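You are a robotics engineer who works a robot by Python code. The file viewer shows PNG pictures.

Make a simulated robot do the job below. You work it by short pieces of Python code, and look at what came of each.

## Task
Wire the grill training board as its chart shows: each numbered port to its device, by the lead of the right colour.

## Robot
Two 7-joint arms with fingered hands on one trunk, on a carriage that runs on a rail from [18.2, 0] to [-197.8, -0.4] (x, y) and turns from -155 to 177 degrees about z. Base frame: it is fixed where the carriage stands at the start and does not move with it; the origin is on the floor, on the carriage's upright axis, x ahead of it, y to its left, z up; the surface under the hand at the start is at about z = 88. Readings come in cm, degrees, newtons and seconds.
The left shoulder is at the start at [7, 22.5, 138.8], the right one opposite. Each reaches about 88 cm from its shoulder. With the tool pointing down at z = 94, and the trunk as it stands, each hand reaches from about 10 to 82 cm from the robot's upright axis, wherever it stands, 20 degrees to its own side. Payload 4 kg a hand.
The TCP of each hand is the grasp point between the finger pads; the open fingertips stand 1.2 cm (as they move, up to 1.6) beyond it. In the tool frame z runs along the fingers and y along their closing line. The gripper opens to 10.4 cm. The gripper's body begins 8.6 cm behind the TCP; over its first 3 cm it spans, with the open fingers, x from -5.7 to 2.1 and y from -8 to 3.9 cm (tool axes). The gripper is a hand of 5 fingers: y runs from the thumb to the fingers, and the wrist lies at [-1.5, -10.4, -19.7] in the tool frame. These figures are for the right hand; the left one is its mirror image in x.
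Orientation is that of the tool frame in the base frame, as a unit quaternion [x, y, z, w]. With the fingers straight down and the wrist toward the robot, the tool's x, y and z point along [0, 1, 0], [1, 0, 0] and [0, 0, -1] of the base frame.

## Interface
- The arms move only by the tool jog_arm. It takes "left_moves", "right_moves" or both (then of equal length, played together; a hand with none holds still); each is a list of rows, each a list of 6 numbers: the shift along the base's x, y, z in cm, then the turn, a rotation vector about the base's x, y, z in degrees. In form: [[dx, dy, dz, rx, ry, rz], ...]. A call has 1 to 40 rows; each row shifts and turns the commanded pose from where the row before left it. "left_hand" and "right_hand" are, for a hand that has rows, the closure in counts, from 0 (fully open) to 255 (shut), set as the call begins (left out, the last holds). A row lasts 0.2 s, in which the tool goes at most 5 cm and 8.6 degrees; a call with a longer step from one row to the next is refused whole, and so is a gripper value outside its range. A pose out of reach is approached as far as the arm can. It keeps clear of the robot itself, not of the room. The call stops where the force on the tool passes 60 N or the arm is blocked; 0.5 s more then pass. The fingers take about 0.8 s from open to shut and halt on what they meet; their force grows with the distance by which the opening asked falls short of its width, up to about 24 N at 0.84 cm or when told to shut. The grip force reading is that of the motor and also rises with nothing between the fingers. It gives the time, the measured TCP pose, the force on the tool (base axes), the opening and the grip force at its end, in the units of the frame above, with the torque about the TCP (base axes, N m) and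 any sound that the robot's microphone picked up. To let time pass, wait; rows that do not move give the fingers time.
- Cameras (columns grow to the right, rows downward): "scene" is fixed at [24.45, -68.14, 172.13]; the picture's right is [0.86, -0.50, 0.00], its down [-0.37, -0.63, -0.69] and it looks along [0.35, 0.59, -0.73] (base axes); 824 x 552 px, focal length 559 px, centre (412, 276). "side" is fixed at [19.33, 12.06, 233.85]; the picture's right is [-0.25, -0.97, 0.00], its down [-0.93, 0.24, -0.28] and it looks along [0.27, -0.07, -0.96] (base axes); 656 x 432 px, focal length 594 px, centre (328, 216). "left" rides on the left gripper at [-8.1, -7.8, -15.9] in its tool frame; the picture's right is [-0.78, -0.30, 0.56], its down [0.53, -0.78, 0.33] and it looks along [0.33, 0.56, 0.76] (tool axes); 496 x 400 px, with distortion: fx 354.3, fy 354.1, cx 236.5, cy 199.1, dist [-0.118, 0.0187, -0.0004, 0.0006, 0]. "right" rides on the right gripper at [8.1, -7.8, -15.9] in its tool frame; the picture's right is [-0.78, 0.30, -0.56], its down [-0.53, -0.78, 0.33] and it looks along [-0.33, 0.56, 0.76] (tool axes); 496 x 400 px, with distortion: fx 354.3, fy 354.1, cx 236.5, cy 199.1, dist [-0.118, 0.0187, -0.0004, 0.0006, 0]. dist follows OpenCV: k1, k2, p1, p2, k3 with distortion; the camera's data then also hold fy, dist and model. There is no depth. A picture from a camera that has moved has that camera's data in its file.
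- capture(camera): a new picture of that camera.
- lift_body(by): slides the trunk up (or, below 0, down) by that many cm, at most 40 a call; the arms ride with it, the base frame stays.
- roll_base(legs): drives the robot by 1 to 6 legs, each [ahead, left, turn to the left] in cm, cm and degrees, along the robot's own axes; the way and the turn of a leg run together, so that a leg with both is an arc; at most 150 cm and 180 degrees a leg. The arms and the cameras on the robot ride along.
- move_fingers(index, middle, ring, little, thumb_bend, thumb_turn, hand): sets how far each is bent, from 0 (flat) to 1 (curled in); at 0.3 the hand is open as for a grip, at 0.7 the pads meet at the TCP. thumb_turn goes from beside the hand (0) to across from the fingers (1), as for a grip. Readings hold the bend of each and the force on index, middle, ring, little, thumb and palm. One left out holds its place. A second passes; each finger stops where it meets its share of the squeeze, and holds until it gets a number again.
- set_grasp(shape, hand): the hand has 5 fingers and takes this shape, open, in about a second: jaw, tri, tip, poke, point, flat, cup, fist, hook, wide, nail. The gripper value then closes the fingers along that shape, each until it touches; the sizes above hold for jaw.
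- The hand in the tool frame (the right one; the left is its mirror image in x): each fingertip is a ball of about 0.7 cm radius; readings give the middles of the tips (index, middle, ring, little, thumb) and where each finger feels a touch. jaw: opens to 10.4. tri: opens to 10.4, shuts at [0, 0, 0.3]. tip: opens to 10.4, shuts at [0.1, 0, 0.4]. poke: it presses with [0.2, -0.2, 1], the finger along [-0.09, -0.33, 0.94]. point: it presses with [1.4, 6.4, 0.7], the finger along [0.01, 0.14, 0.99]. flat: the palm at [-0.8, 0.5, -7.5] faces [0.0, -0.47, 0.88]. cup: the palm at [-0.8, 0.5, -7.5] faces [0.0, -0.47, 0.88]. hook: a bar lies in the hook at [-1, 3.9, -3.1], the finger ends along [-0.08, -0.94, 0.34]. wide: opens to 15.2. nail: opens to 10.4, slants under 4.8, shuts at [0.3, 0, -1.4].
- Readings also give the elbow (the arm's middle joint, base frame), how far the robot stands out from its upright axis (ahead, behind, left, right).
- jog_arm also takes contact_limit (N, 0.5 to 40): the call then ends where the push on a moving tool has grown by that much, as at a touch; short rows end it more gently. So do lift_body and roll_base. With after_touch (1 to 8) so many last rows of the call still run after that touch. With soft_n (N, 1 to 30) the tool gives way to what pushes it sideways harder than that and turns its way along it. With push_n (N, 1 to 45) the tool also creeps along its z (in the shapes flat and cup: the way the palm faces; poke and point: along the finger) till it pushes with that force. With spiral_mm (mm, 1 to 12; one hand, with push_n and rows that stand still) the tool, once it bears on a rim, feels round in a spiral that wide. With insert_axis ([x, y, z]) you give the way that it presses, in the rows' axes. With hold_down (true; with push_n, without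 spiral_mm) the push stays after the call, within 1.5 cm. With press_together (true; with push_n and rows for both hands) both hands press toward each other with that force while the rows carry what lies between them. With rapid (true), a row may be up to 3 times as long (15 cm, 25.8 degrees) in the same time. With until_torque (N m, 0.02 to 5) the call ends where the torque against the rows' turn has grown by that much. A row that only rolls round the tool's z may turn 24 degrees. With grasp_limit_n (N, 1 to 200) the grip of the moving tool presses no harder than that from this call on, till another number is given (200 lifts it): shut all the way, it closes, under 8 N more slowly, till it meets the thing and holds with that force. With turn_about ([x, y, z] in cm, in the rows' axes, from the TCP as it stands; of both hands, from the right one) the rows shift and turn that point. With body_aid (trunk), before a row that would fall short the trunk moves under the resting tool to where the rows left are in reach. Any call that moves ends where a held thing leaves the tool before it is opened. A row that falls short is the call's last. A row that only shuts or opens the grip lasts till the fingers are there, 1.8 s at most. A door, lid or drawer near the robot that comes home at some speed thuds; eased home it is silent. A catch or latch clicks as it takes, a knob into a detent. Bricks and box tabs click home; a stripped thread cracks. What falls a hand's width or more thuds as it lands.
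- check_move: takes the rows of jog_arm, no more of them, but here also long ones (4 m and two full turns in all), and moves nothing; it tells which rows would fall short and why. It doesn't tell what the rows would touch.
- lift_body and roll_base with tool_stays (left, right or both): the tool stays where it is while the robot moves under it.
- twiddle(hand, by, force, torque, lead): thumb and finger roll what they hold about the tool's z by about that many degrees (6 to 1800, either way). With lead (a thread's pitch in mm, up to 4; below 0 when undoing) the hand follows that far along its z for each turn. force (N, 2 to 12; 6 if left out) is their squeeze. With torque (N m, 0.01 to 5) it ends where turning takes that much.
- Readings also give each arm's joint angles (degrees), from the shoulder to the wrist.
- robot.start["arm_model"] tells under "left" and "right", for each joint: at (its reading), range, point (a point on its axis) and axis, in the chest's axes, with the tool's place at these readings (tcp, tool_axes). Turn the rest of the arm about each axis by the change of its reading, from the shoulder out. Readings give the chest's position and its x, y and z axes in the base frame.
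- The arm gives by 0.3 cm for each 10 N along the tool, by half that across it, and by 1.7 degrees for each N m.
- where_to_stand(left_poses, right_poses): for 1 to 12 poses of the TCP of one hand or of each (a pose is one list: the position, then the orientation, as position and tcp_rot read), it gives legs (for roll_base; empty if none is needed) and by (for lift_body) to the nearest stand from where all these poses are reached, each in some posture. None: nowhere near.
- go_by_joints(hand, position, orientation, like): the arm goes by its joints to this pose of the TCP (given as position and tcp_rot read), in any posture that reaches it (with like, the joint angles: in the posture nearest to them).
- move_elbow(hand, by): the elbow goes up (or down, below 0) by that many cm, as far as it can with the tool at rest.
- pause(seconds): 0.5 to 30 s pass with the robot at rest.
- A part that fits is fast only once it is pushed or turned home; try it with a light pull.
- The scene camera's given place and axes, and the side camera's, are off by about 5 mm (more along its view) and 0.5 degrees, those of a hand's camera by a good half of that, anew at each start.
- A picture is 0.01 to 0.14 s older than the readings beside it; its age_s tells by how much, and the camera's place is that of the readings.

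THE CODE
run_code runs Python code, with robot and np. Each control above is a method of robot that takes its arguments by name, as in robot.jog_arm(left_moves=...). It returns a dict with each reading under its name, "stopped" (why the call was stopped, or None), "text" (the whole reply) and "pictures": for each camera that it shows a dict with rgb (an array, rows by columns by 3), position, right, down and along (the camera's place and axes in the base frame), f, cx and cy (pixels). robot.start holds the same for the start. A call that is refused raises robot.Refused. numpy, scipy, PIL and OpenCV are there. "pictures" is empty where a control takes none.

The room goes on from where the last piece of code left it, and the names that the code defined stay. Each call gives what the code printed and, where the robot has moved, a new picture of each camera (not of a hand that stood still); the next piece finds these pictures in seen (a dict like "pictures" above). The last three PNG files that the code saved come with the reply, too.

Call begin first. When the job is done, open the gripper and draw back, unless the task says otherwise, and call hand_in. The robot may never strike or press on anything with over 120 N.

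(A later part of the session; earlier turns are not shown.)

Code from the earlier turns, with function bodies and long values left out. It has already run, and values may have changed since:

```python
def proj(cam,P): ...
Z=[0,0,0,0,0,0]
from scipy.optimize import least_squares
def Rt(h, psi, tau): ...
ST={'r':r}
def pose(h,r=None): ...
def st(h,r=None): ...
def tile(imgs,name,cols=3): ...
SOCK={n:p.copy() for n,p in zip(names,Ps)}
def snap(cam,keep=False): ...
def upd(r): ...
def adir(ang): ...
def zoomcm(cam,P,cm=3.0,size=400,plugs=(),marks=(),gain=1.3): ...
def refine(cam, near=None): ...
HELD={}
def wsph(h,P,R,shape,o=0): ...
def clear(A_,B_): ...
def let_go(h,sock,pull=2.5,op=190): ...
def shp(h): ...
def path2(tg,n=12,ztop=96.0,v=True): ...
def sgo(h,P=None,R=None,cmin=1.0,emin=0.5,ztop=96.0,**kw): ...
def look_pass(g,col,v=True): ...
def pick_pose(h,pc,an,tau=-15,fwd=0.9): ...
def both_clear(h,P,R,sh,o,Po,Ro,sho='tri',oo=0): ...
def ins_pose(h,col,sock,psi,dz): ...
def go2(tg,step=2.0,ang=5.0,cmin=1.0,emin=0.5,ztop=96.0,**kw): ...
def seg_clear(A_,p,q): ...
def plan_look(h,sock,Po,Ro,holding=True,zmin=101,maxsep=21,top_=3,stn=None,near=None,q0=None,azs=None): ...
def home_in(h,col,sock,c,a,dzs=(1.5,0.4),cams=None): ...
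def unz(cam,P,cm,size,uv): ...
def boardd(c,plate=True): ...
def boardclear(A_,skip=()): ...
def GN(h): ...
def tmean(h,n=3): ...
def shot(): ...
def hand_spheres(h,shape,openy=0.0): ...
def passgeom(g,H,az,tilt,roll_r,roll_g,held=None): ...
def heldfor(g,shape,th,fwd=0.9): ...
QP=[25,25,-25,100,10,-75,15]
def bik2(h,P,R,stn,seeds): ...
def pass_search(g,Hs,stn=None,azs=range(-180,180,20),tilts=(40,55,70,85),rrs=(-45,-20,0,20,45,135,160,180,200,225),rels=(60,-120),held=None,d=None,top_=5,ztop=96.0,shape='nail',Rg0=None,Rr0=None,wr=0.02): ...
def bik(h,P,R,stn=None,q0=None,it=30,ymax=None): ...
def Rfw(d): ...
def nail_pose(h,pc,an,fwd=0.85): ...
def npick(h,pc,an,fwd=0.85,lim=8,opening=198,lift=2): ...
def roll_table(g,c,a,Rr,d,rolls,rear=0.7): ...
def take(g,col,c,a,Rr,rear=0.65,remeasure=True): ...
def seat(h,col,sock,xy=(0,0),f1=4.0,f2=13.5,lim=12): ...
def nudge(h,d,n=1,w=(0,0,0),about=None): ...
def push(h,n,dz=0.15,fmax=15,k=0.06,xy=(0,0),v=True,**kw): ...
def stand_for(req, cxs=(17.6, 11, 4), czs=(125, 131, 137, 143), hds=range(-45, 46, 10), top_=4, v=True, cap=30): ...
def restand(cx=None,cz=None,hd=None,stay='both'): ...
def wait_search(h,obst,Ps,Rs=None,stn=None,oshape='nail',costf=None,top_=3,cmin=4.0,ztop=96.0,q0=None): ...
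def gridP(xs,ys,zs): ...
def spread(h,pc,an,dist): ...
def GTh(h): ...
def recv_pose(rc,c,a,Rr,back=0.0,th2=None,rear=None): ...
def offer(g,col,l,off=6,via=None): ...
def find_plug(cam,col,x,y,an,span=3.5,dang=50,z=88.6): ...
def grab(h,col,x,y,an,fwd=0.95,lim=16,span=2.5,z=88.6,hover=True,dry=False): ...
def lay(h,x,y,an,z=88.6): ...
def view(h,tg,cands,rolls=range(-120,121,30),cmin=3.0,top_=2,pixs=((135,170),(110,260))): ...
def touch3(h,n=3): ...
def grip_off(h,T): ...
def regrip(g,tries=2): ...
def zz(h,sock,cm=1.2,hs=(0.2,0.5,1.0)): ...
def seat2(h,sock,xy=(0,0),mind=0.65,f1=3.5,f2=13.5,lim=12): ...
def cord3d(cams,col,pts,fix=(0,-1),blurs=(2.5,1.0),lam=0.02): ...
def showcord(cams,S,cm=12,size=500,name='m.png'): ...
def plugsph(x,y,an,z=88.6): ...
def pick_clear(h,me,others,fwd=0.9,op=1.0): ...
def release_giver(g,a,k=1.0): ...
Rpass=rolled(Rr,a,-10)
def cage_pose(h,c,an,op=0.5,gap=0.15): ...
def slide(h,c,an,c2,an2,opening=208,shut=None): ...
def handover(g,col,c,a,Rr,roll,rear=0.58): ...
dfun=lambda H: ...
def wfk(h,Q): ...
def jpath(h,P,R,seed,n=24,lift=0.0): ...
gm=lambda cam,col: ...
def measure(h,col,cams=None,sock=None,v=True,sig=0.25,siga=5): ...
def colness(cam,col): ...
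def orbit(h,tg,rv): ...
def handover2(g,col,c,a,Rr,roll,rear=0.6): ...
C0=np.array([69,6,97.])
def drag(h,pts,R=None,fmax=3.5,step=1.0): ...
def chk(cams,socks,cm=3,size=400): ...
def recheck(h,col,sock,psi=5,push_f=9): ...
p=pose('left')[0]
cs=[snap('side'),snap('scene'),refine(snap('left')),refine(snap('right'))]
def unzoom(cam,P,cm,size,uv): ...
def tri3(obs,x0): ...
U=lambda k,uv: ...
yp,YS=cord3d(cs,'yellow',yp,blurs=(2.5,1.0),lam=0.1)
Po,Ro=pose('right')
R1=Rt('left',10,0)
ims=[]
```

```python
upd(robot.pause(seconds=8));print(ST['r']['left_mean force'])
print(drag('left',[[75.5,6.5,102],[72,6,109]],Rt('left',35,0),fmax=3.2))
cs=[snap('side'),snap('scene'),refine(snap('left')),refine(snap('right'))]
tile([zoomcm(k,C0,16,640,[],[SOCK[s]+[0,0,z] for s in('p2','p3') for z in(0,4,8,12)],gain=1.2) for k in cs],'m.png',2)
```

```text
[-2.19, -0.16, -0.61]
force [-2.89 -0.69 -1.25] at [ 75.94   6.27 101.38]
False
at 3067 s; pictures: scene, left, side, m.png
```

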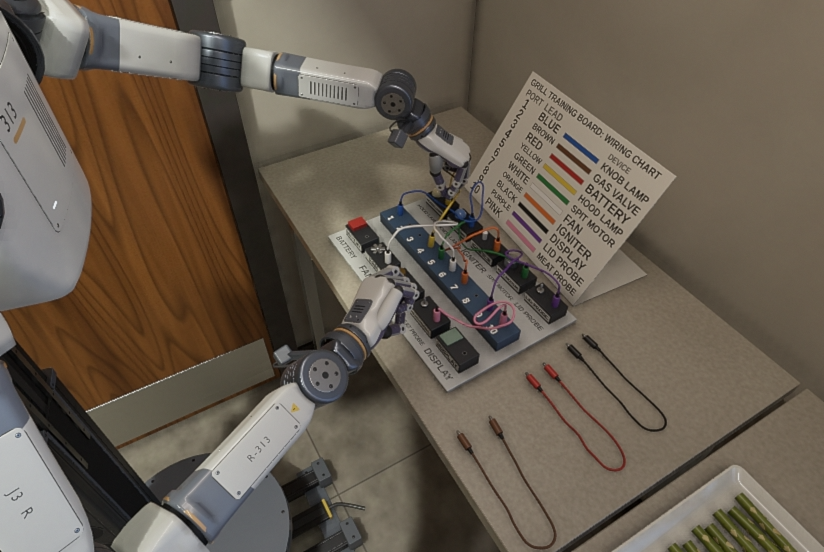

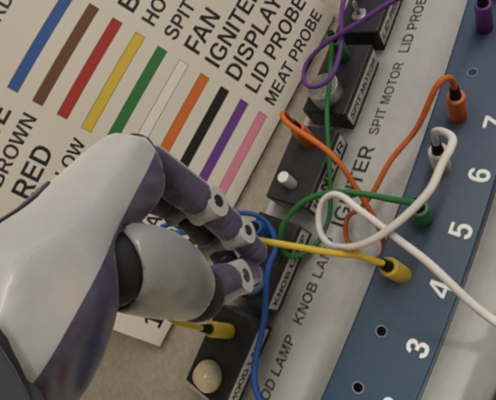

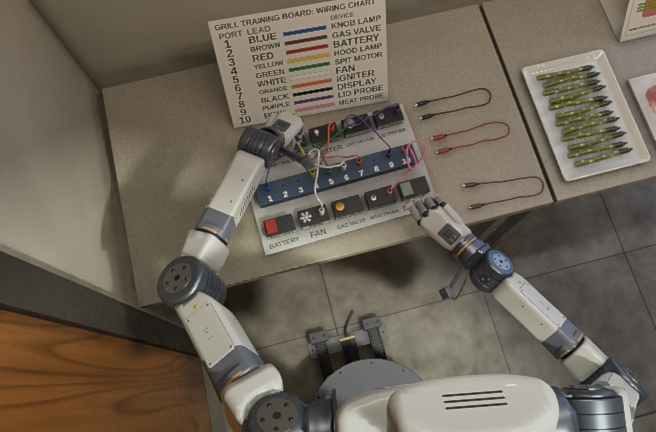

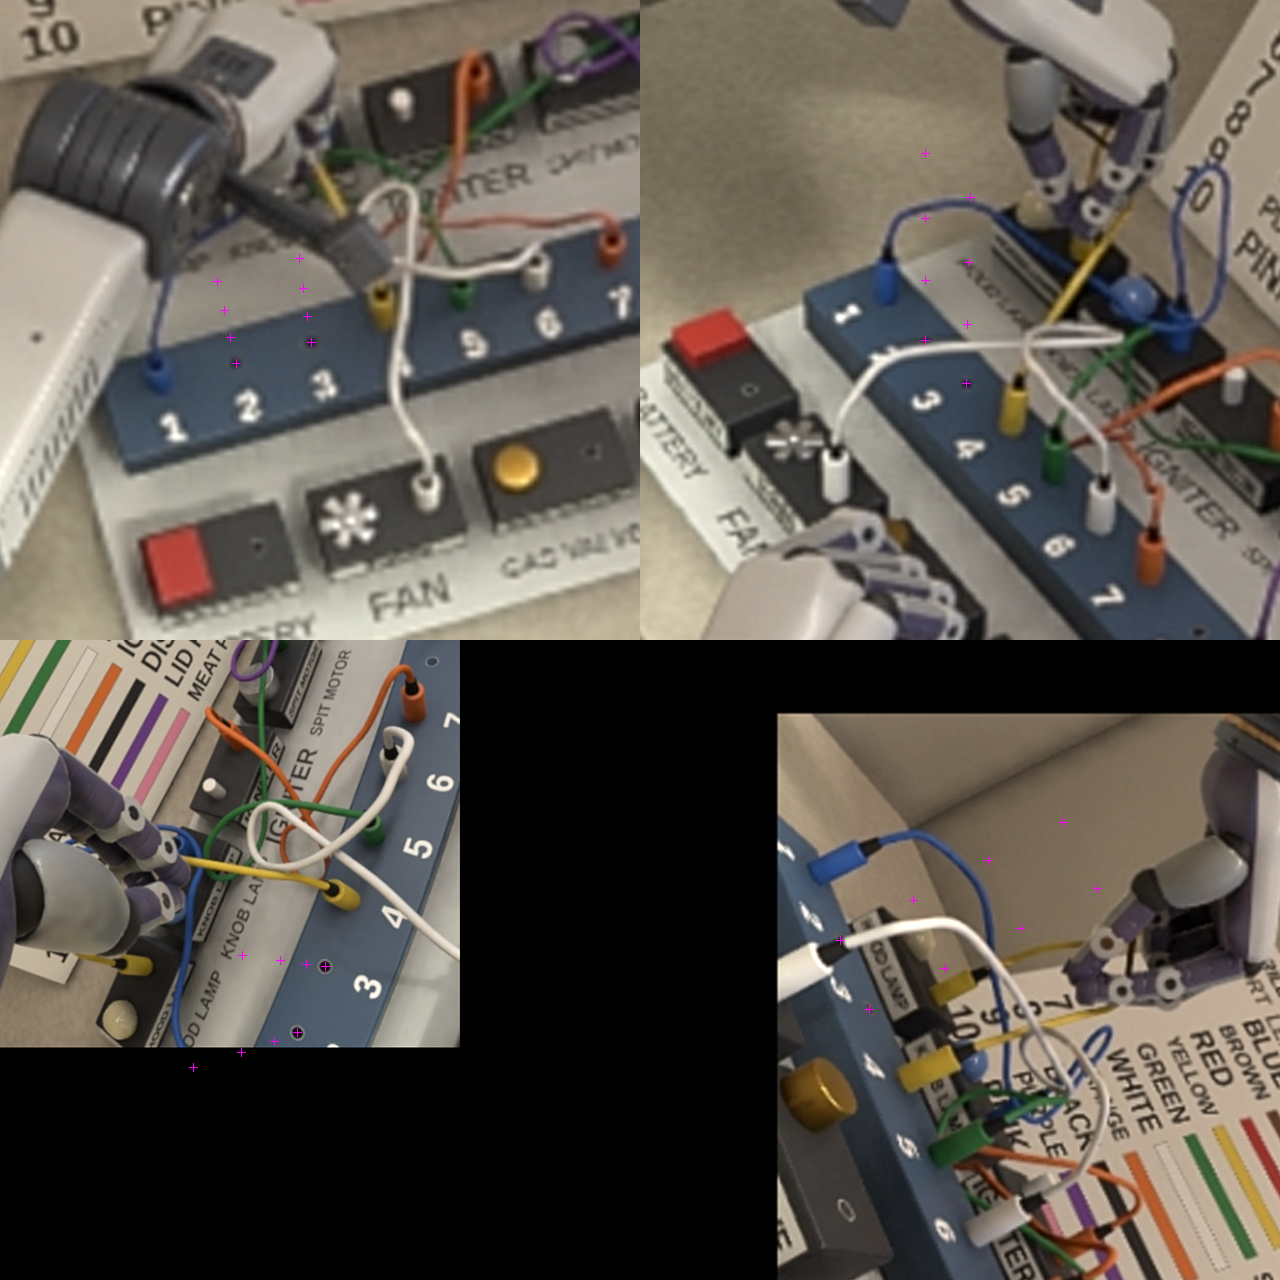

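```python
print(drag('left',[[73,7,100.5],[69,8.5,101],[64,9,104],[62,9,109]],Rt('left',15,0),fmax=3.6))
cs=[snap('side'),snap('scene'),refine(snap('left')),refine(snap('right'))]
tile([zoomcm(k,C0,16,640,[],[SOCK[s]+[0,0,z] for s in('p2','p3') for z in(0,4,8,12)],gain=1.2) for k in cs],'m.png',2)
```

```text
[ 73.24   6.98 100.6 ] [-0.1, 0.39, 0.03]
[ 68.96   8.48 100.99] [-0.26, 0.3, 0.13]
[ 64.05   8.85 104.22] [-0.33, 0.22, 0.24]
[ 61.94   8.94 109.13] [-0.24, -0.13, -0.12]
True
at 3082 s; pictures: scene, left, side, m.png
```

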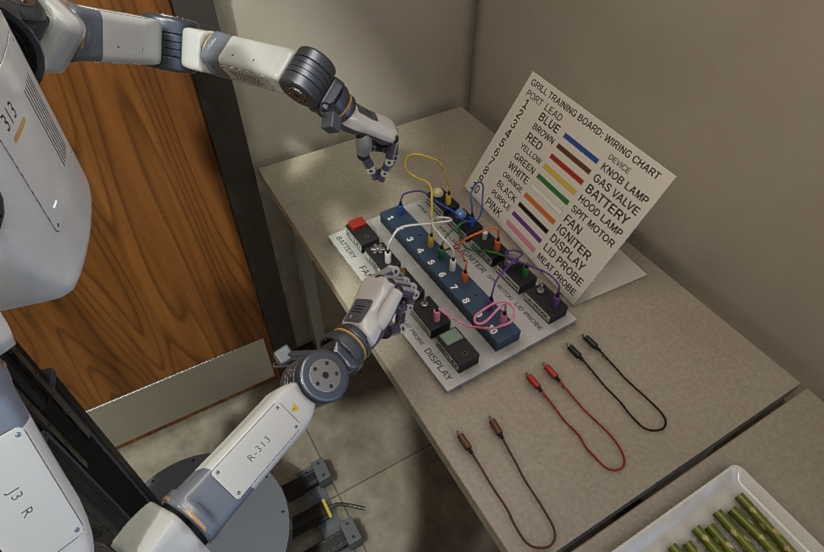

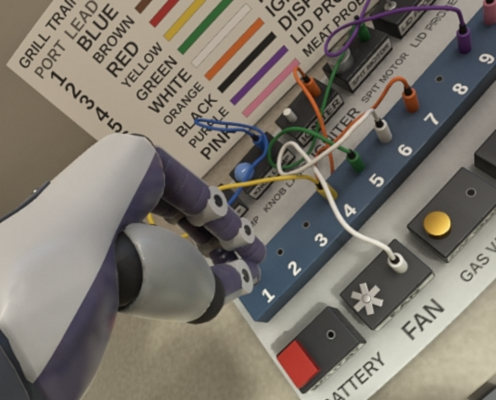

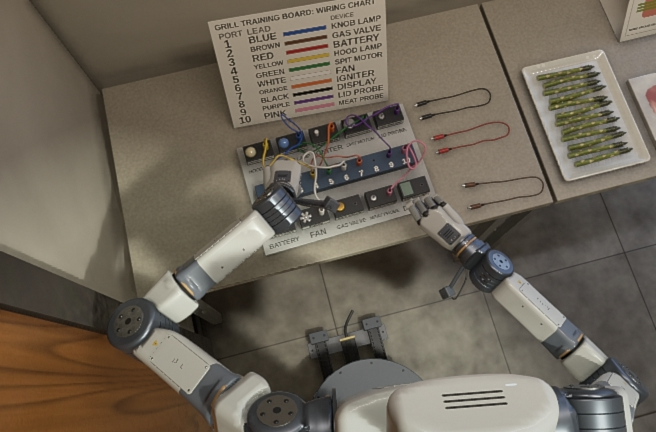

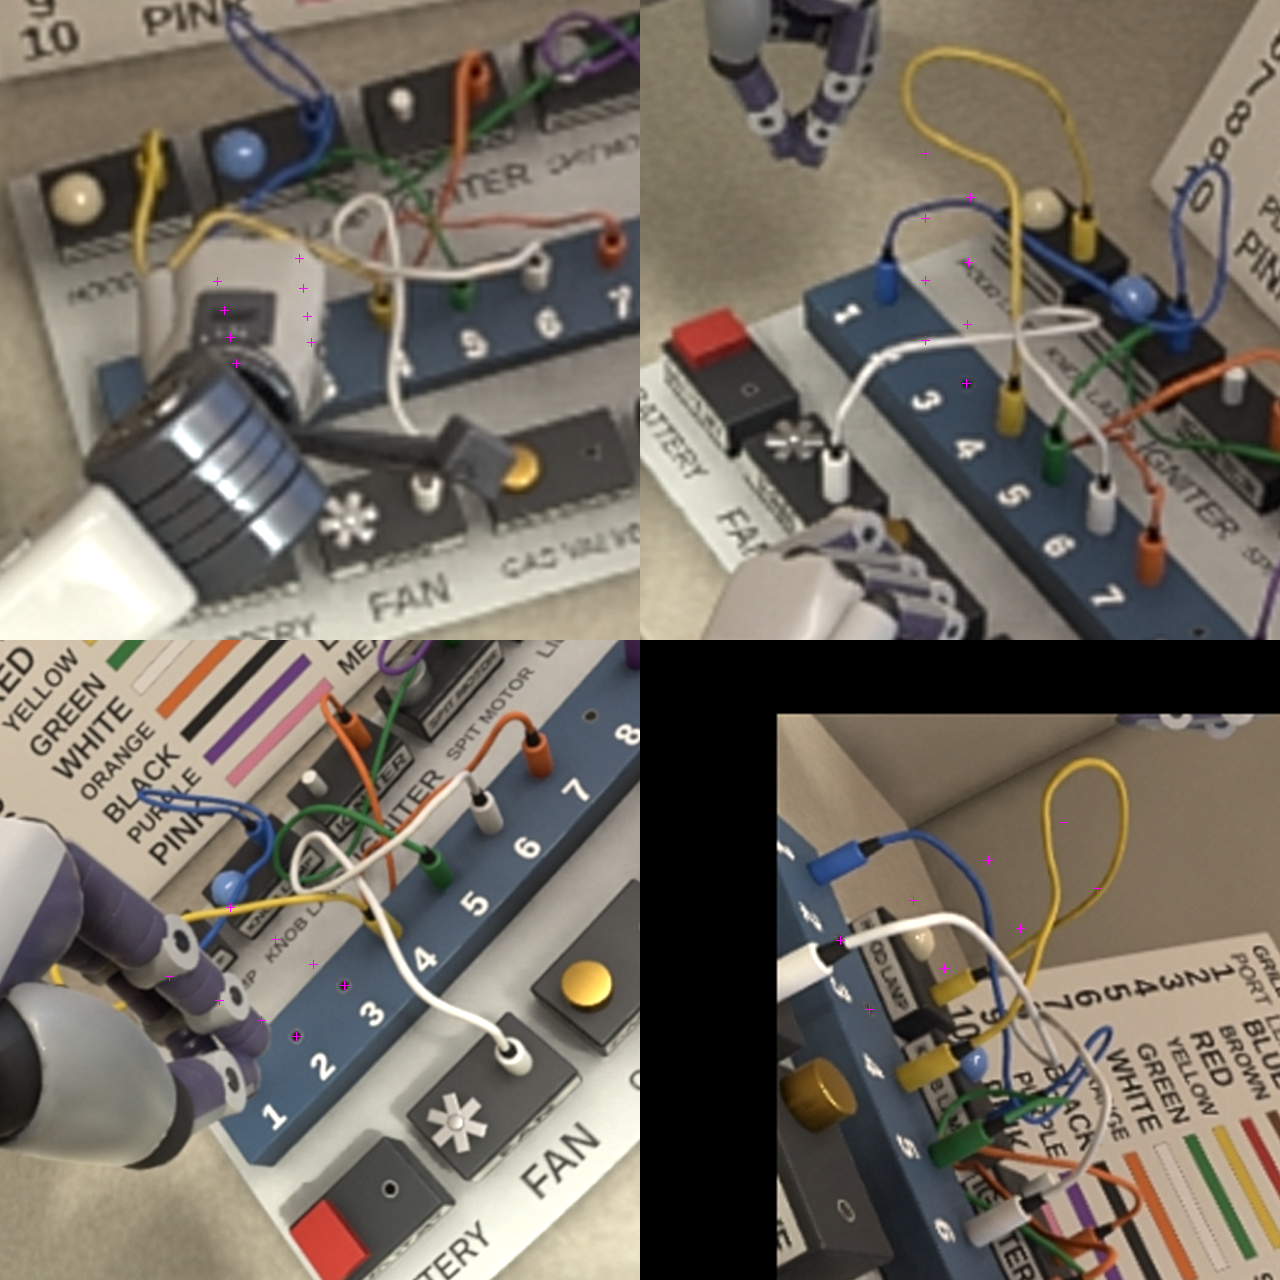

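```python
go2({'left':([60,6,114],Rt('left',0,-10)),'right':([52,-24,111],None)},ztop=99)
go2({'left':([60,6,114],Rt('left',0,-10)),'right':([56,-26,112],Rt('right',0,-5))},ztop=99)
upd(robot.set_grasp(shape='nail',hand='left'));upd(robot.set_grasp(shape='tri',hand='right'))
upd(robot.jog_arm(left_moves=[Z]*4,right_moves=[Z]*4,left_hand=198,right_hand=208,grasp_limit_n=6))
print(shp('left'),shp('right'),ST['r']['left_grip_width'],ST['r']['right_grip_width'])
My=np.diag([1.,-1,1]);Mx=np.diag([-1.,1,1]);mir=lambda R:My@R@Mx
RpassR=mir(Rpass)
hr=(np.array([1.2,-0.55,-1.2]),np.array([-1.,0,0]));hl=(Mx@hr[0],Mx@hr[1])
A=passgeom('right',[70,31,95.5],-62,50,30,157,held=hr);B=passgeom('left',[70,-31,95.5],-62,50,30,157,held=hl)
print([np.abs(My@A[i]-B[i]).max().round(3) for i in(0,1,3)],[np.abs(mir(A[i])-B[i]).max().round(3) for i in(2,4)])
A=nail_pose('right',[70,31,88.6],-80);B=nail_pose('left',[70,-31,88.6],80);print(My@A[0]-B[0],np.abs(mir(A[1])-B[1]).max())
A=cage_pose('left',[70,31],-80);B=cage_pose('right',[70,-31],80);print(My@A[0]-B[0],np.abs(mir(A[1])-B[1]).max())
for d in(-7,-6,-5,-4,4,5,6,7): print(d,pick_clear('left',(70,-32.6,90),[(70+d,-32.6,90)]))
```

```text
path: hands 17.7 (end 17.7) | left marg 12 ely 40 env [20.   9.  30.6  5.8] | right marg 29 ely -42 env [14.   6.9 38.8 66.9]
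left p [ 60.01   6.07 113.82] z [ 0.    0.18 -0.98] y [1.   0.01 0.  ] F [0.0, -0.4, -0.6] w 0.01 gf 4.4 q [53.6, 36.9, -61.4, 113.3, 25.7, -102.5, 65.4] elb [41.63, 34.11, 126.32] stop: None
right p [ 51.91 -24.38 110.92] z [ 0.8  0.1 -0.6] y [0.42 0.62 0.66] F [0.0, 0.6, -0.9] w 2.24 gf 0.0 q [7.7, 48.7, -37.3, 114.7, -16.6, -4.2, 32.3] elb [4.4, -48.66, 119.12] stop: None
path: hands 7.6 (end 7.6) | left marg 13 ely 36 env [24.6 13.6 34.6  9.9] | right marg 23 ely -46 env [20.4 12.6 36.9 66.6]
left p [ 59.98   5.9  113.94] z [-0.    0.17 -0.99] y [ 1. -0. -0.] F [0.8, -0.7, 1.1] w 0.01 gf 4.2 q [53.8, 36.9, -61.1, 113.3, 26.4, -102.3, 64.9] elb [41.46, 33.92, 126.24] stop: None
right p [ 56.06 -25.74 112.18] z [ 0.   -0.08 -1.  ] y [1.   0.01 0.  ] F [0.6, -0.4, 0.0] w 2.24 gf 0.1 q [46.8, 35.3, -52.8, 108.4, 30.8, -82.2, 39.9] elb [22.03, -45.86, 123.68] stop: None
nail tri 2.32 2.02
[np.float64(0.0), np.float64(0.0), np.float64(0.0)] [np.float64(0.0), np.float64(0.0)]
[0. 0. 0.] 0.0
[0. 0. 0.] 0.0
-7 ([np.float64(1.12)], [('plate', 2.05), ('strip', 2.4)])
-6 ([np.float64(0.3)], [('plate', 2.05), ('strip', 2.4)])
-5 ([np.float64(-0.27)], [('plate', 2.05), ('strip', 2.4)])
-4 ([np.float64(-0.6)], [('plate', 2.05), ('strip', 2.4)])
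4 ([np.float64(-0.45)], [('plate', 2.05), ('strip', 2.4)])
5 ([np.float64(0.35)], [('plate', 2.05), ('strip', 2.4)])
6 ([np.float64(1.26)], [('plate', 2.05), ('strip', 2.4)])
7 ([np.float64(2.14)], [('plate', 2.05), ('strip', 2.4)])
at 3093 s; pictures: scene, right, left, side
```

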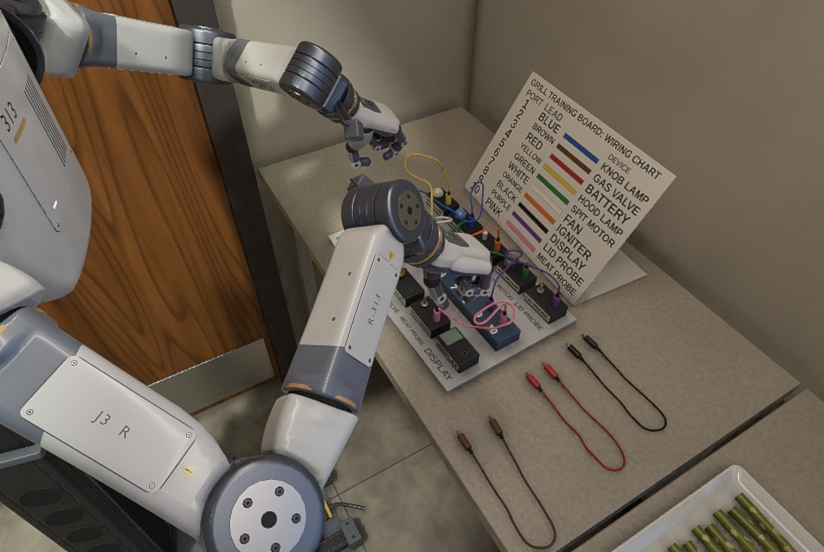

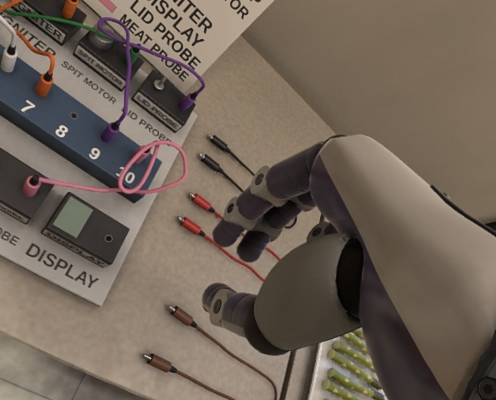

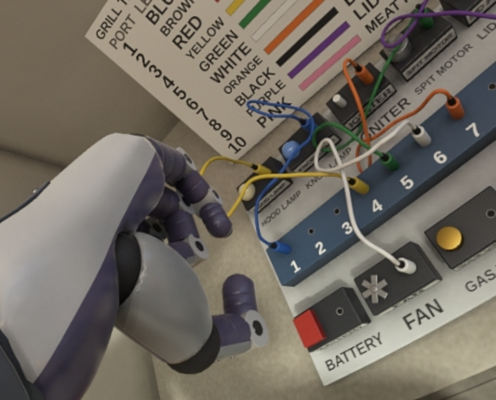

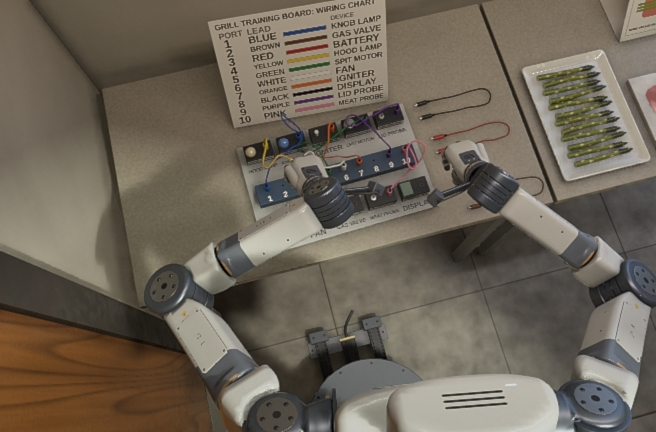

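```python
RD=[(69.7,-32.6,90),(73.7,-32.6,90)];BRN=[(53.3,-35.8,88),(58.6,-36.2,84)];BK=[(80.1,-31.3,90),(84.1,-31.2,90)]
HELD['left']=hl
l=(np.array([70,-35,95.5]),-62,50,30,157);a,Pg,Rg,Pr,Rr=passgeom('left',*l)
req=[('left',*nail_pose('left',[73.5,-36,88.6],88)),('left',*nail_pose('left',[67,-36,88.6],88)),('left',*nail_pose('left',[70,-37,88.6],75)),('left',Pg,Rg,QP),('right',Pr,Rr),('right',Pr-11*Rr[:,2],Rr),('right',np.array([69,-44,108]),RpassR)]
stand_for(req,cxs=(17.6,14,11,8),czs=(131,135,139,143),hds=range(-55,-24,4))
P1,R1=cage_pose('right',RD[0],90)
stand_for([('right',P1,R1),('right',*cage_pose('right',(65.8,-36),90)),('right',*cage_pose('right',(73.5,-36),90))],cxs=(17.6,14,11,8),czs=(135,139,143),hds=range(-45,-9,5))
go2({'left':([62,-2,115],Rt('left',0,-20)),'right':([62,-32,108],None)},ztop=99)
restand(cx=12,cz=141,hd=-22)
go2({'left':([62,-6,115],None),'right':(P1+[0,-1,8],R1)},ztop=96)
cam=snap('right');ims=[];F={}
for k,(cc,q) in enumerate([('red',RD[0]),('red',RD[1]),('black',BK[0]),('black',BK[1])]):
    c,an,sc=find_plug(cam,cc,*q,span=1.2,dang=16);F[k]=(c,an);print(cc,c,round(an,1),round(sc))
    ims.append(zoomcm(cam,c,4,400,[(c,adir(an),False)]))
tile(ims+[gm(cam,'red'),gm(cam,'black')],'m.png')
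```

```text
[ 11. 131. -39.] [31. 31. 31. 31. 36. 44. 36.]
[ 14. 139. -43.] [31. 31. 32. 33. 30. 44. 34.]
[ 14. 135. -43.] [32. 30. 35. 34. 34. 43. 35.]
[ 17.6 139.  -47. ] [35. 31. 37. 36. 32. 44. 35.]
[  8. 139. -10.] [52. 60. 47.]
[ 11. 143. -10.] [54. 61. 49.]
[ 11. 143. -15.] [47. 55. 41.]
[  8. 143. -10.] [49. 57. 36.]
path: hands 3.6 (end 3.6) | left marg 12 ely 34 env [26.5 15.5 32.9 11.1] | right marg 33 ely -46 env [18.9  9.5 30.6 66.4]
left p [ 61.97  -2.11 114.86] z [-0.    0.34 -0.94] y [ 1. -0. -0.] F [-0.2, 0.5, 0.2] w 2.32 gf 0.2 q [62.6, 19.1, -68.8, 96.2, 22.3, -110.3, 62.0] elb [45.25, 23.27, 127.42] stop: None
right p [ 61.88 -32.08 107.89] z [ 0.01 -0.09 -1.  ] y [1.   0.01 0.01] F [-0.5, -1.1, -0.6] w 2.02 gf 0.1 q [47.6, 34.7, -51.7, 90.4, 33.9, -68.5, 29.1] elb [22.88, -45.92, 123.57] stop: None
stand [ 11.8 141.  -22.1] elbows [60.03, 23.51, 135.57] [24.13, -47.22, 121.11]
path: hands 3.7 (end 11.9) | left marg 3 ely 23 env [27.4 19.4 32.9 25.8] | right marg 41 ely -42 env [ 8.2  6.3 19.8 76.3]
left p [ 61.86  -5.84 115.07] z [-0.    0.34 -0.94] y [ 1. -0. -0.] F [0.6, -0.3, -0.4] w 2.32 gf 0.1 q [89.3, 26.3, -102.1, 114.4, 54.8, -108.4, 102.0] elb [61.07, 18.6, 140.26] stop: None
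right p [ 69.61 -33.26  97.25] z [-0.01 -0.   -1.  ] y [ 1.    0.   -0.01] F [0.0, 0.2, -0.6] w 2.02 gf 0.1 q [45.7, 20.7, -56.2, 70.8, 35.2, -53.2, 20.0] elb [27.96, -42.17, 119.44] stop: None
red [ 69.68 -32.61  88.6 ] 90.7 330
red [ 73.66 -32.58  88.6 ] 90.7 313
black [ 80.13 -31.25  88.6 ] 91.6 298
black [ 84.17 -31.15  88.6 ] 92.7 284
at 3105 s; pictures: scene, right, left, side, m.png
```

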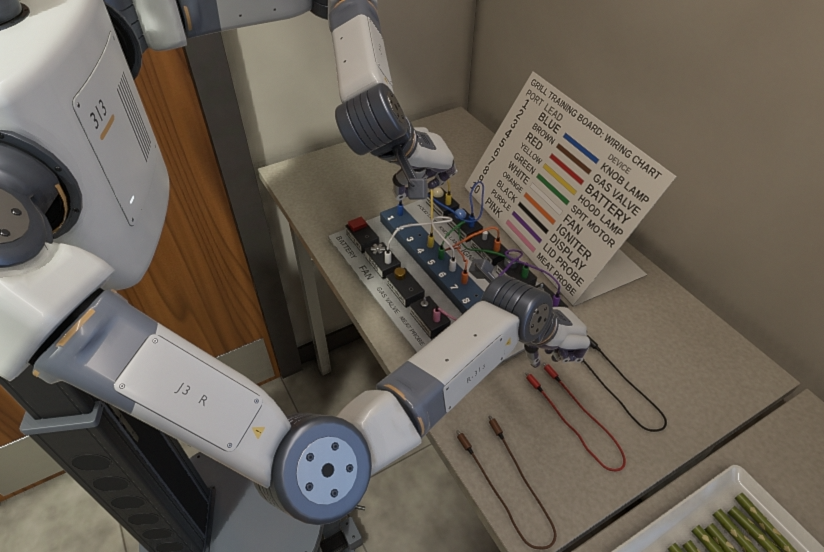

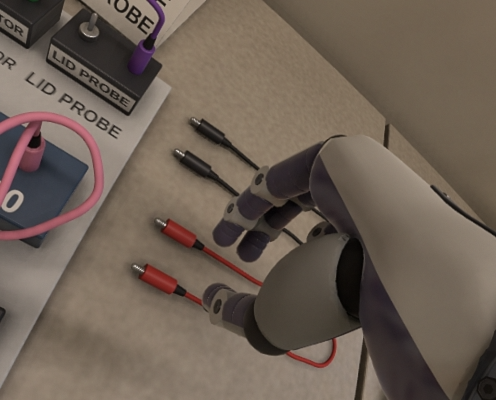

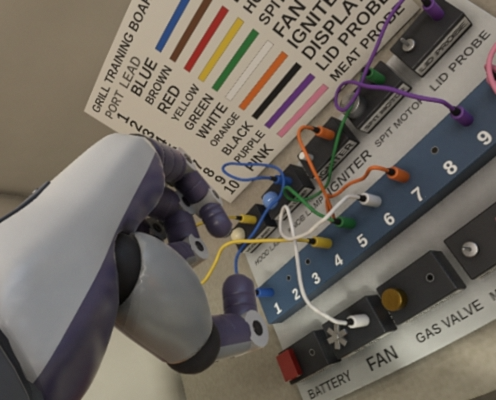

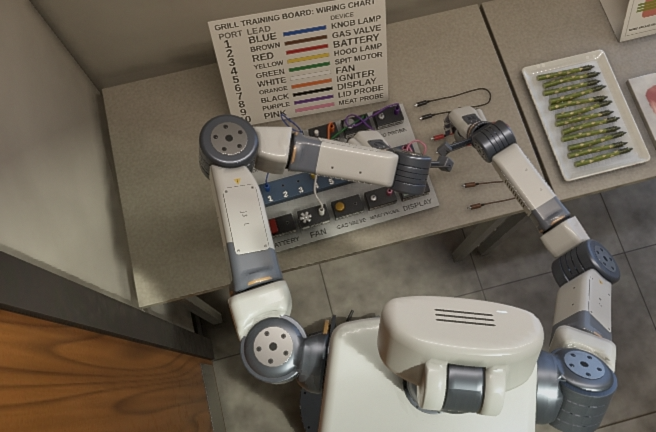

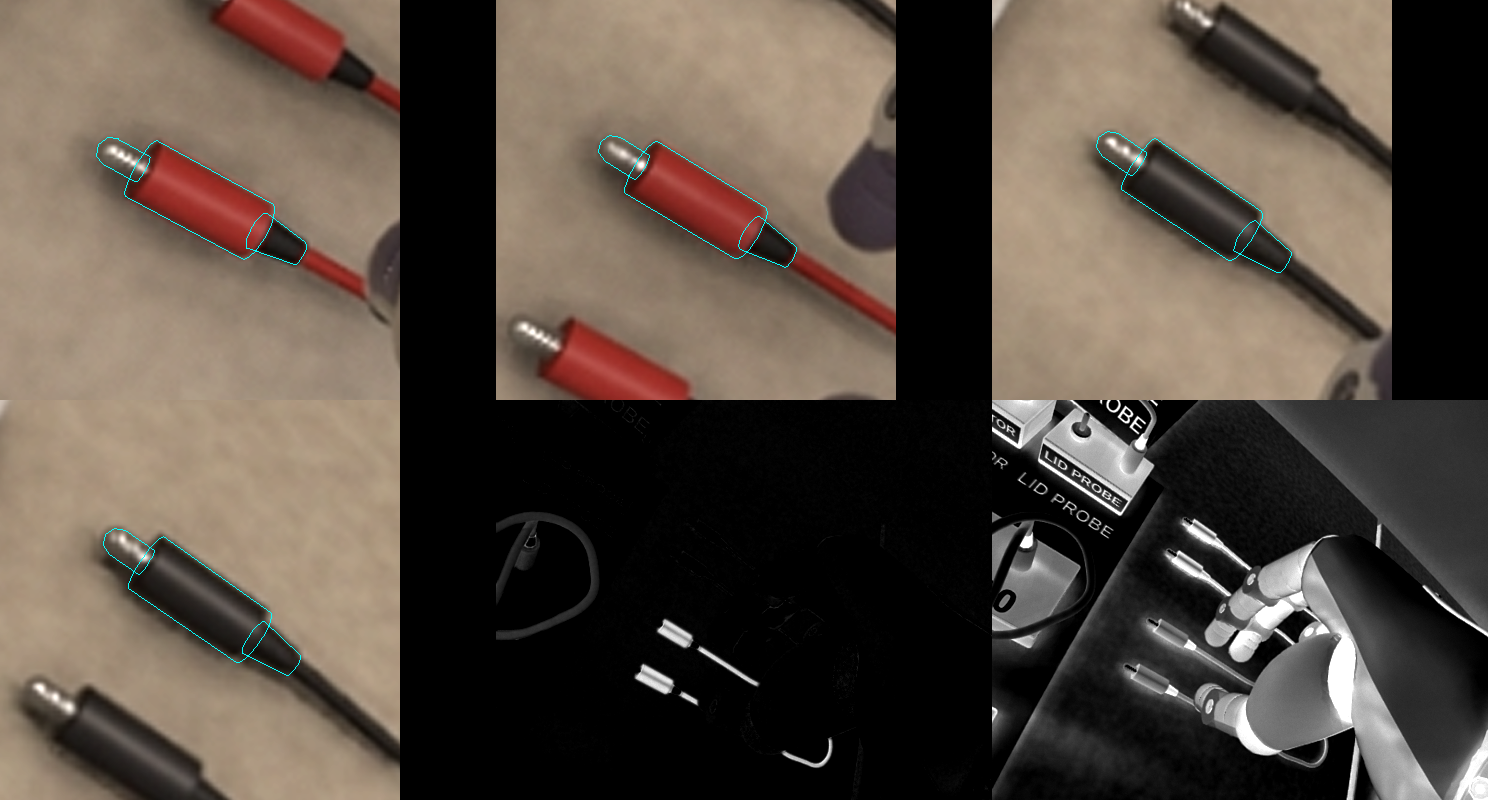

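```python
sgo('left',[62,-7,114],Rt('left',20,15),v=False,ztop=99)
upd(robot.move_elbow(hand='left',by=-20));st('left')
for k,o_ in((0,1),(1,0)):
    P,R=cage_pose('right',*F[k]);print(k,[round(clear(wsph('right',P,R,'tri',o),plugsph(F[o_][0][0],F[o_][0][1],F[o_][1])),2) for o in(0.3,0.7)],boardclear(wsph('right',P,R,'tri',0.7),skip=['table']))
```

```text
path: hands 12.0 (end 14.4) | left marg 9 ely 34 env [26.7 15.7 32.5 14.8]
left p [ 62.11  -7.17 114.02] z [-0.09 -0.25 -0.96] y [ 0.94 -0.34 -0.  ] F [0.7, -0.8, 0.4] w 2.32 gf 0.0 q [31.2, 38.1, -38.6, 127.0, 30.6, -86.8, 61.3] elb [48.63, 30.8, 118.83] stop: None
0 [np.float64(0.99), np.float64(0.71)] [('plate', 4.23), ('disp', 6.19)]
1 [np.float64(1.16), np.float64(0.81)] [('plate', 4.34), ('lid', 6.39)]
at 3109 s; pictures: scene, left, side
```

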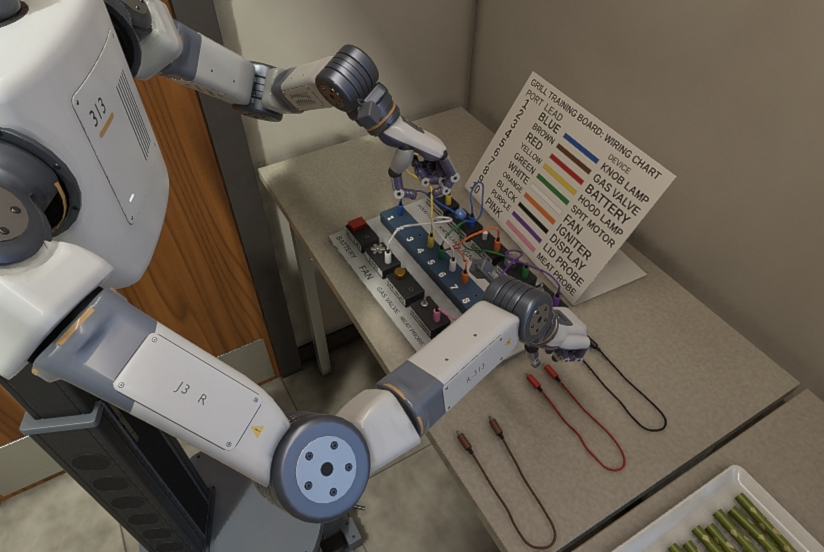

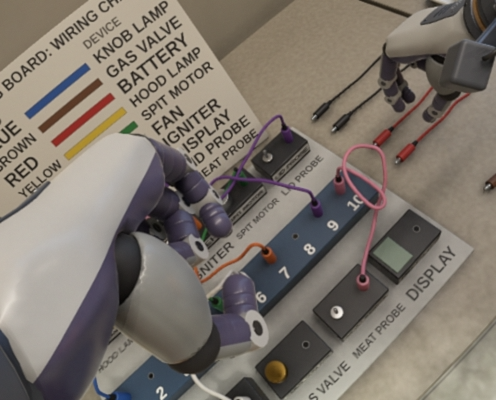

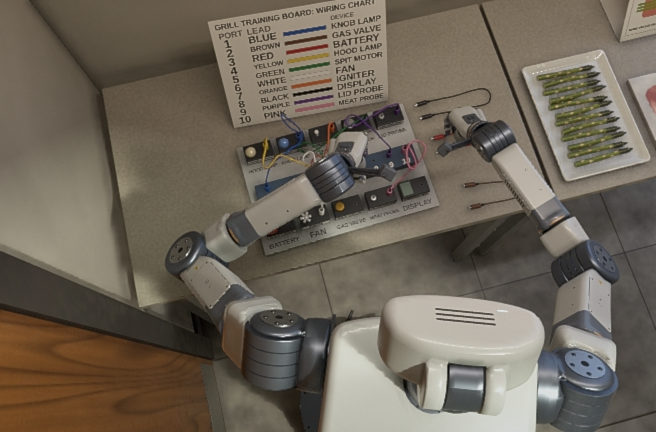

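```python
col='red'
im1=slide('right',F[0][0],F[0][1],[65.8,-35.3,88.6],92,shut=230)
cam=snap('right');cN,anN,sc=find_plug(cam,col,65.8,-35.3,92,span=2.5);print(cN,anN,sc)
cF,anF,sc=find_plug(cam,col,73.7,-32.6,90,span=2);print(cF,anF,sc)
im2=slide('right',cF,anF,[73.6,-35.3,88.6],84,shut=230)
cam=snap('right');cF,anF,sc=find_plug(cam,col,73.6,-35.3,85,span=2.5);print(cF,anF,sc)
tile([im1,im2,zoomcm(cam,cF,5,400,[(cF,adir(anF),False)])],'m.png')
```

```text
path: hands 14.3 (end 14.8) | right marg 40 ely -40 env [ 3.7  5.2 17.5 78. ]
down [-0.03 -0.04  0.01] {'right_mean force': [-0.33, -0.02, -0.16], 'right_finger forces': [0.1, 0.1, 0.0, 0.1, 0.1, 0.0]}
caged 0.92 {'right_mean force': [0.07, -0.09, 0.48], 'right_finger forces': [0.9, 0.8, 0.0, 0.0, 1.7, 0.0], 'right_touch': [[0.77, 0.51, 0.57], [-0.93, 0.65, 0.52], None, None, [0.05, -0.65, 0.52]]}
slid [ 0.1  -0.01 -0.03] {'right_mean force': [0.39, 0.24, 2.53], 'right_finger forces': [1.0, 1.0, 0.0, 0.0, 2.5, 0.0], 'right_touch': [[0.73, 0.61, 0.74], [-1.05, 0.76, 0.69], None, None, [0.19, -1.1, 0.71]]}
[ 65.88 -35.04  88.6 ] 99.370848209435 337.2694091796875
[ 73.8  -32.47  88.6 ] 90.37355492399914 313.1726379394531
path: hands 14.2 (end 14.2) | right marg 33 ely -37 env [ 3.7  5.1 14.2 77.8]
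down [-0.13  0.06  0.11] {'right_mean force': [-0.19, -0.2, 0.01], 'right_finger forces': [0.0, 0.0, 0.0, 0.1, 0.1, 0.0]}
caged 1.19 {'right_mean force': [0.05, 0.02, 0.84], 'right_finger forces': [1.0, 0.5, 0.0, 0.0, 1.0, 0.0], 'right_touch': [[0.74, 0.42, 0.41], [-0.88, 0.71, 0.43], None, None, [0.07, -0.53, 0.48]]}
slid [ 0.1  -0.05  0.01] {'right_mean force': [0.1, 0.09, 2.59], 'right_finger forces': [0.9, 0.5, 0.0, 0.0, 2.3, 0.0], 'right_touch': [[0.85, 0.45, 0.5], [-0.97, 0.76, 0.49], None, None, [0.04, -0.9, 0.74]]}
[ 73.69 -35.38  88.6 ] 90.01934233049931 332.93475341796875
at 3140 s; pictures: scene, right, side, m.png
```

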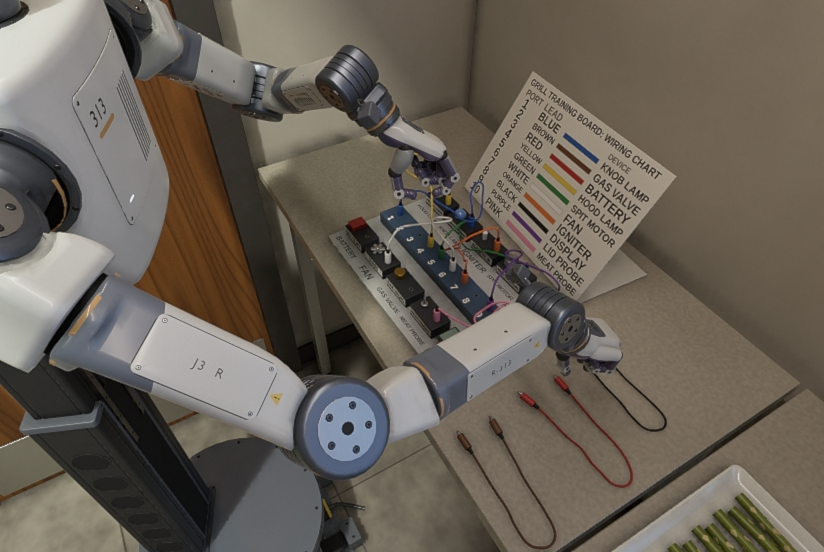

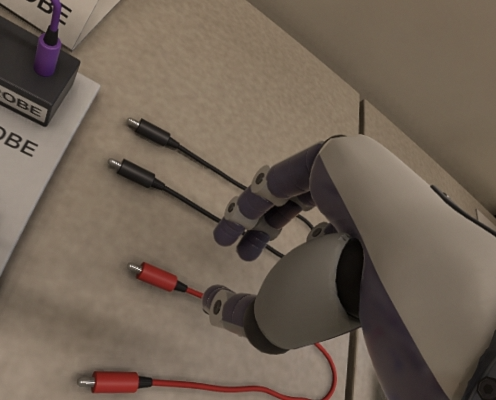

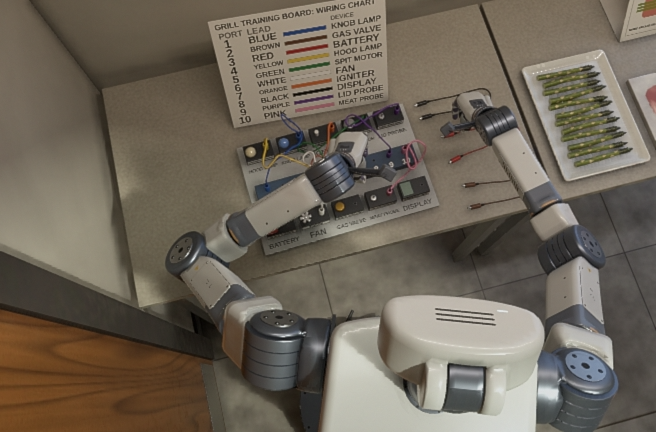

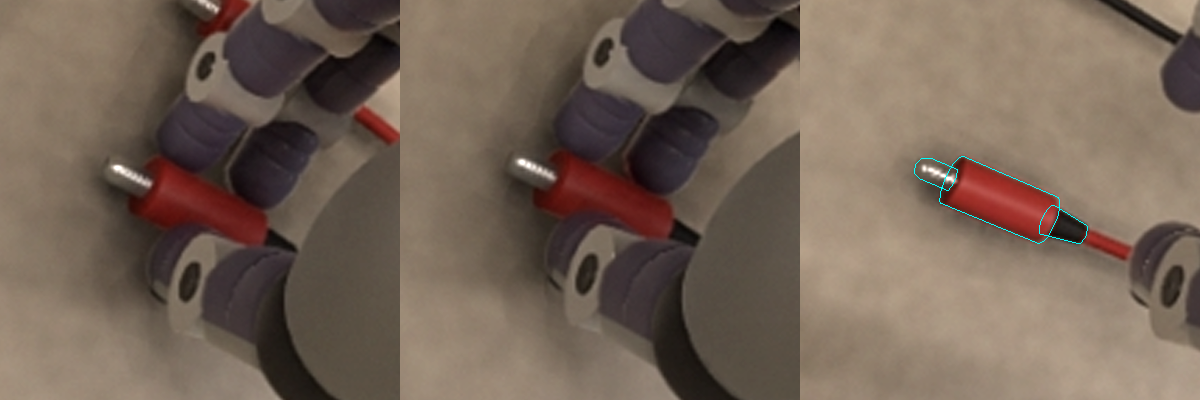

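```python
Pn,Rn_=nail_pose('left',cF,anF)
print(pick_clear('left',(cF[0],cF[1],anF),[(cN[0],cN[1],anN),BK[0]]))
go2({'left':([64,-12,114],Rt('left',20,15)),'right':([70,-43,106],RpassR)},ztop=96)
restand(cx=14,cz=139,hd=-34)
go2({'left':([66,-19,111],Rt('left',15,10)),'right':([72,-47,108],RpassR)},ztop=99)
restand(cx=14,cz=137,hd=-44)
_=path2({'left':(Pn+[0,4,14],Rn_)},ztop=99);_=path2({'left':(Pn+[0,1,6.5],Rn_)},ztop=96)
```

```text
([np.float64(1.91), np.float64(2.14)], [('plate', 3.96), ('strip', 5.62)])
path: hands 16.6 (end 24.4) | left marg 17 ely 31 env [24.  18.7 30.8 14.4] | right marg 38 ely -40 env [ 7.1  9.5 18.6 81.3]
left p [ 64.06 -11.92 113.98] z [-0.09 -0.24 -0.97] y [ 0.94 -0.35  0.  ] F [-0.2, 0.4, -0.8] w 2.32 gf 0.0 q [37.0, 30.3, -42.5, 118.8, 28.0, -87.9, 60.0] elb [50.72, 25.75, 118.19] stop: None
right p [ 70.03 -42.95 105.89] z [ 0.35  0.37 -0.86] y [ 0.93 -0.27  0.26] F [0.2, 0.3, 0.1] w 1.93 gf 0.0 q [38.9, 33.3, -39.4, 74.9, 60.4, -35.6, 15.1] elb [20.95, -46.9, 119.78] stop: None
stand [ 13.7 138.9 -33.6] elbows [56.15, 25.72, 117.48] [21.5, -45.53, 118.12]
path: hands 17.9 (end 17.9) | left marg 12 ely 26 env [23.  12.7 27.7 22.7] | right marg 42 ely -45 env [16.6 17.3 29.3 90.8]
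left p [ 66.05 -19.11 111.04] z [-0.05 -0.17 -0.98] y [ 0.97 -0.26 -0.  ] F [0.5, 0.4, 0.0] w 2.32 gf 0.1 q [37.2, 29.5, -42.5, 117.8, 18.7, -98.3, 69.4] elb [57.01, 17.13, 115.81] stop: None
right p [ 72.   -47.08 107.81] z [ 0.35  0.37 -0.86] y [ 0.93 -0.27  0.26] F [0.1, 0.1, 0.3] w 1.93 gf 0.0 q [52.2, 19.5, -43.4, 59.6, 69.7, -41.0, 0.5] elb [23.92, -45.66, 120.19] stop: None
stand [ 13.9 137.  -43.9] elbows [60.61, 16.83, 115.31] [25.15, -42.05, 121.37]
path: hands 5.0 (end 5.2) | left marg 13 ely 17 env [14.   5.3 17.7 31.9]
path: hands 2.3 (end 2.3) | left marg 13 ely 17 env [ 6.5  3.5 15.6 31.9]
at 3153 s; pictures: scene, right, left, side
```

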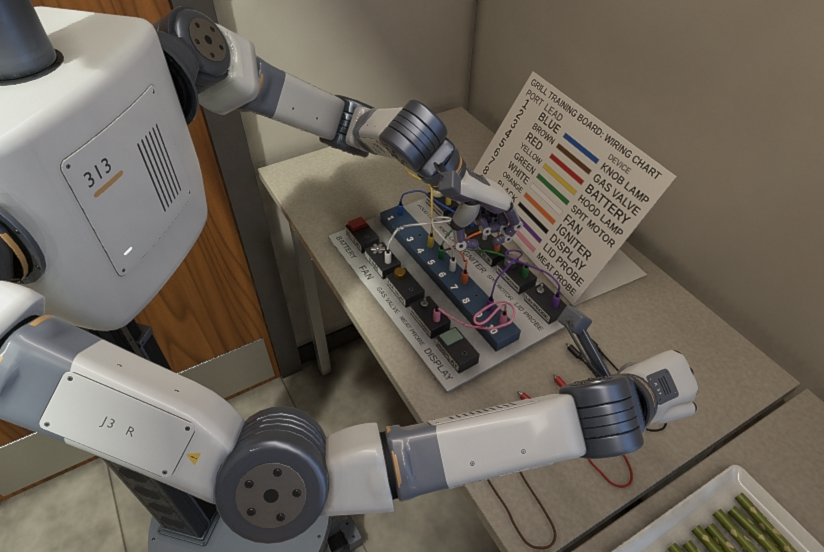

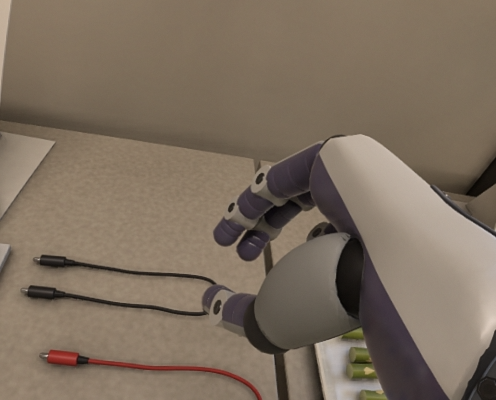

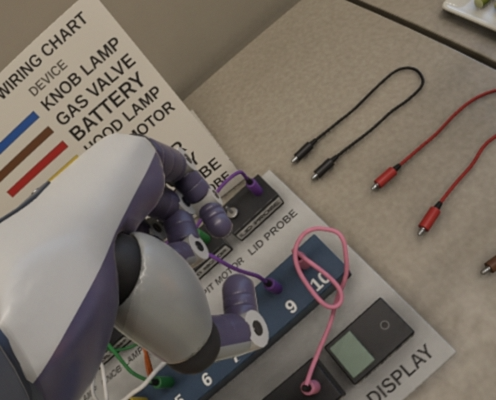

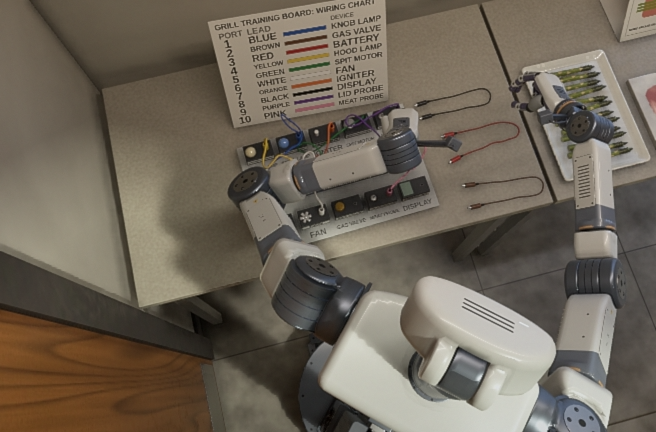

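```python
go2({'left':(Pn+[0,4,14],Rn_),'right':([72,-49,109],RpassR)},ztop=99)
c,an=grab('left',col,cF[0],cF[1],anF,fwd=0.85,dry=True)
st('left')
```

```text
path: hands 6.8 (end 7.0) | left marg 13 ely 17 env [14.   5.3 17.7 31.9] | right marg 26 ely -42 env [18.5 21.6 31.5 87.7]
left p [ 73.84 -30.42 101.34] z [-0.  0. -1.] y [ 1. -0. -0.] F [-0.5, -0.4, 0.9] w 2.32 gf 0.1 q [45.1, 20.3, -46.0, 83.3, 7.4, -97.5, 77.2] elb [58.89, 2.43, 114.78] stop: None
right p [ 72.07 -49.26 108.76] z [ 0.35  0.38 -0.86] y [ 0.93 -0.27  0.26] F [0.5, -0.1, 0.0] w 1.93 gf 0.1 q [62.9, 2.1, -42.7, 38.4, 75.1, -44.7, -13.7] elb [25.48, -42.27, 122.67] stop: None
path: hands 4.6 (end 4.6) | left marg 17 ely 2 env [ 6.5  5.7 15.6 46.7]
plug [ 73.75 -35.29  88.6 ] 89.9 317 [('plate', 3.94), ('strip', 5.59)]
NOT PICKED
left p [ 73.81 -33.21  93.7 ] z [ 0. -0. -1.] y [ 1. -0.  0.] F [0.2, 0.3, -0.5] w 2.32 gf 0.0 q [43.4, 14.0, -48.4, 68.7, 2.7, -85.8, 80.4] elb [56.54, -0.47, 113.31] stop: None
at 3157 s; pictures: scene, right, left, side, m.png
```

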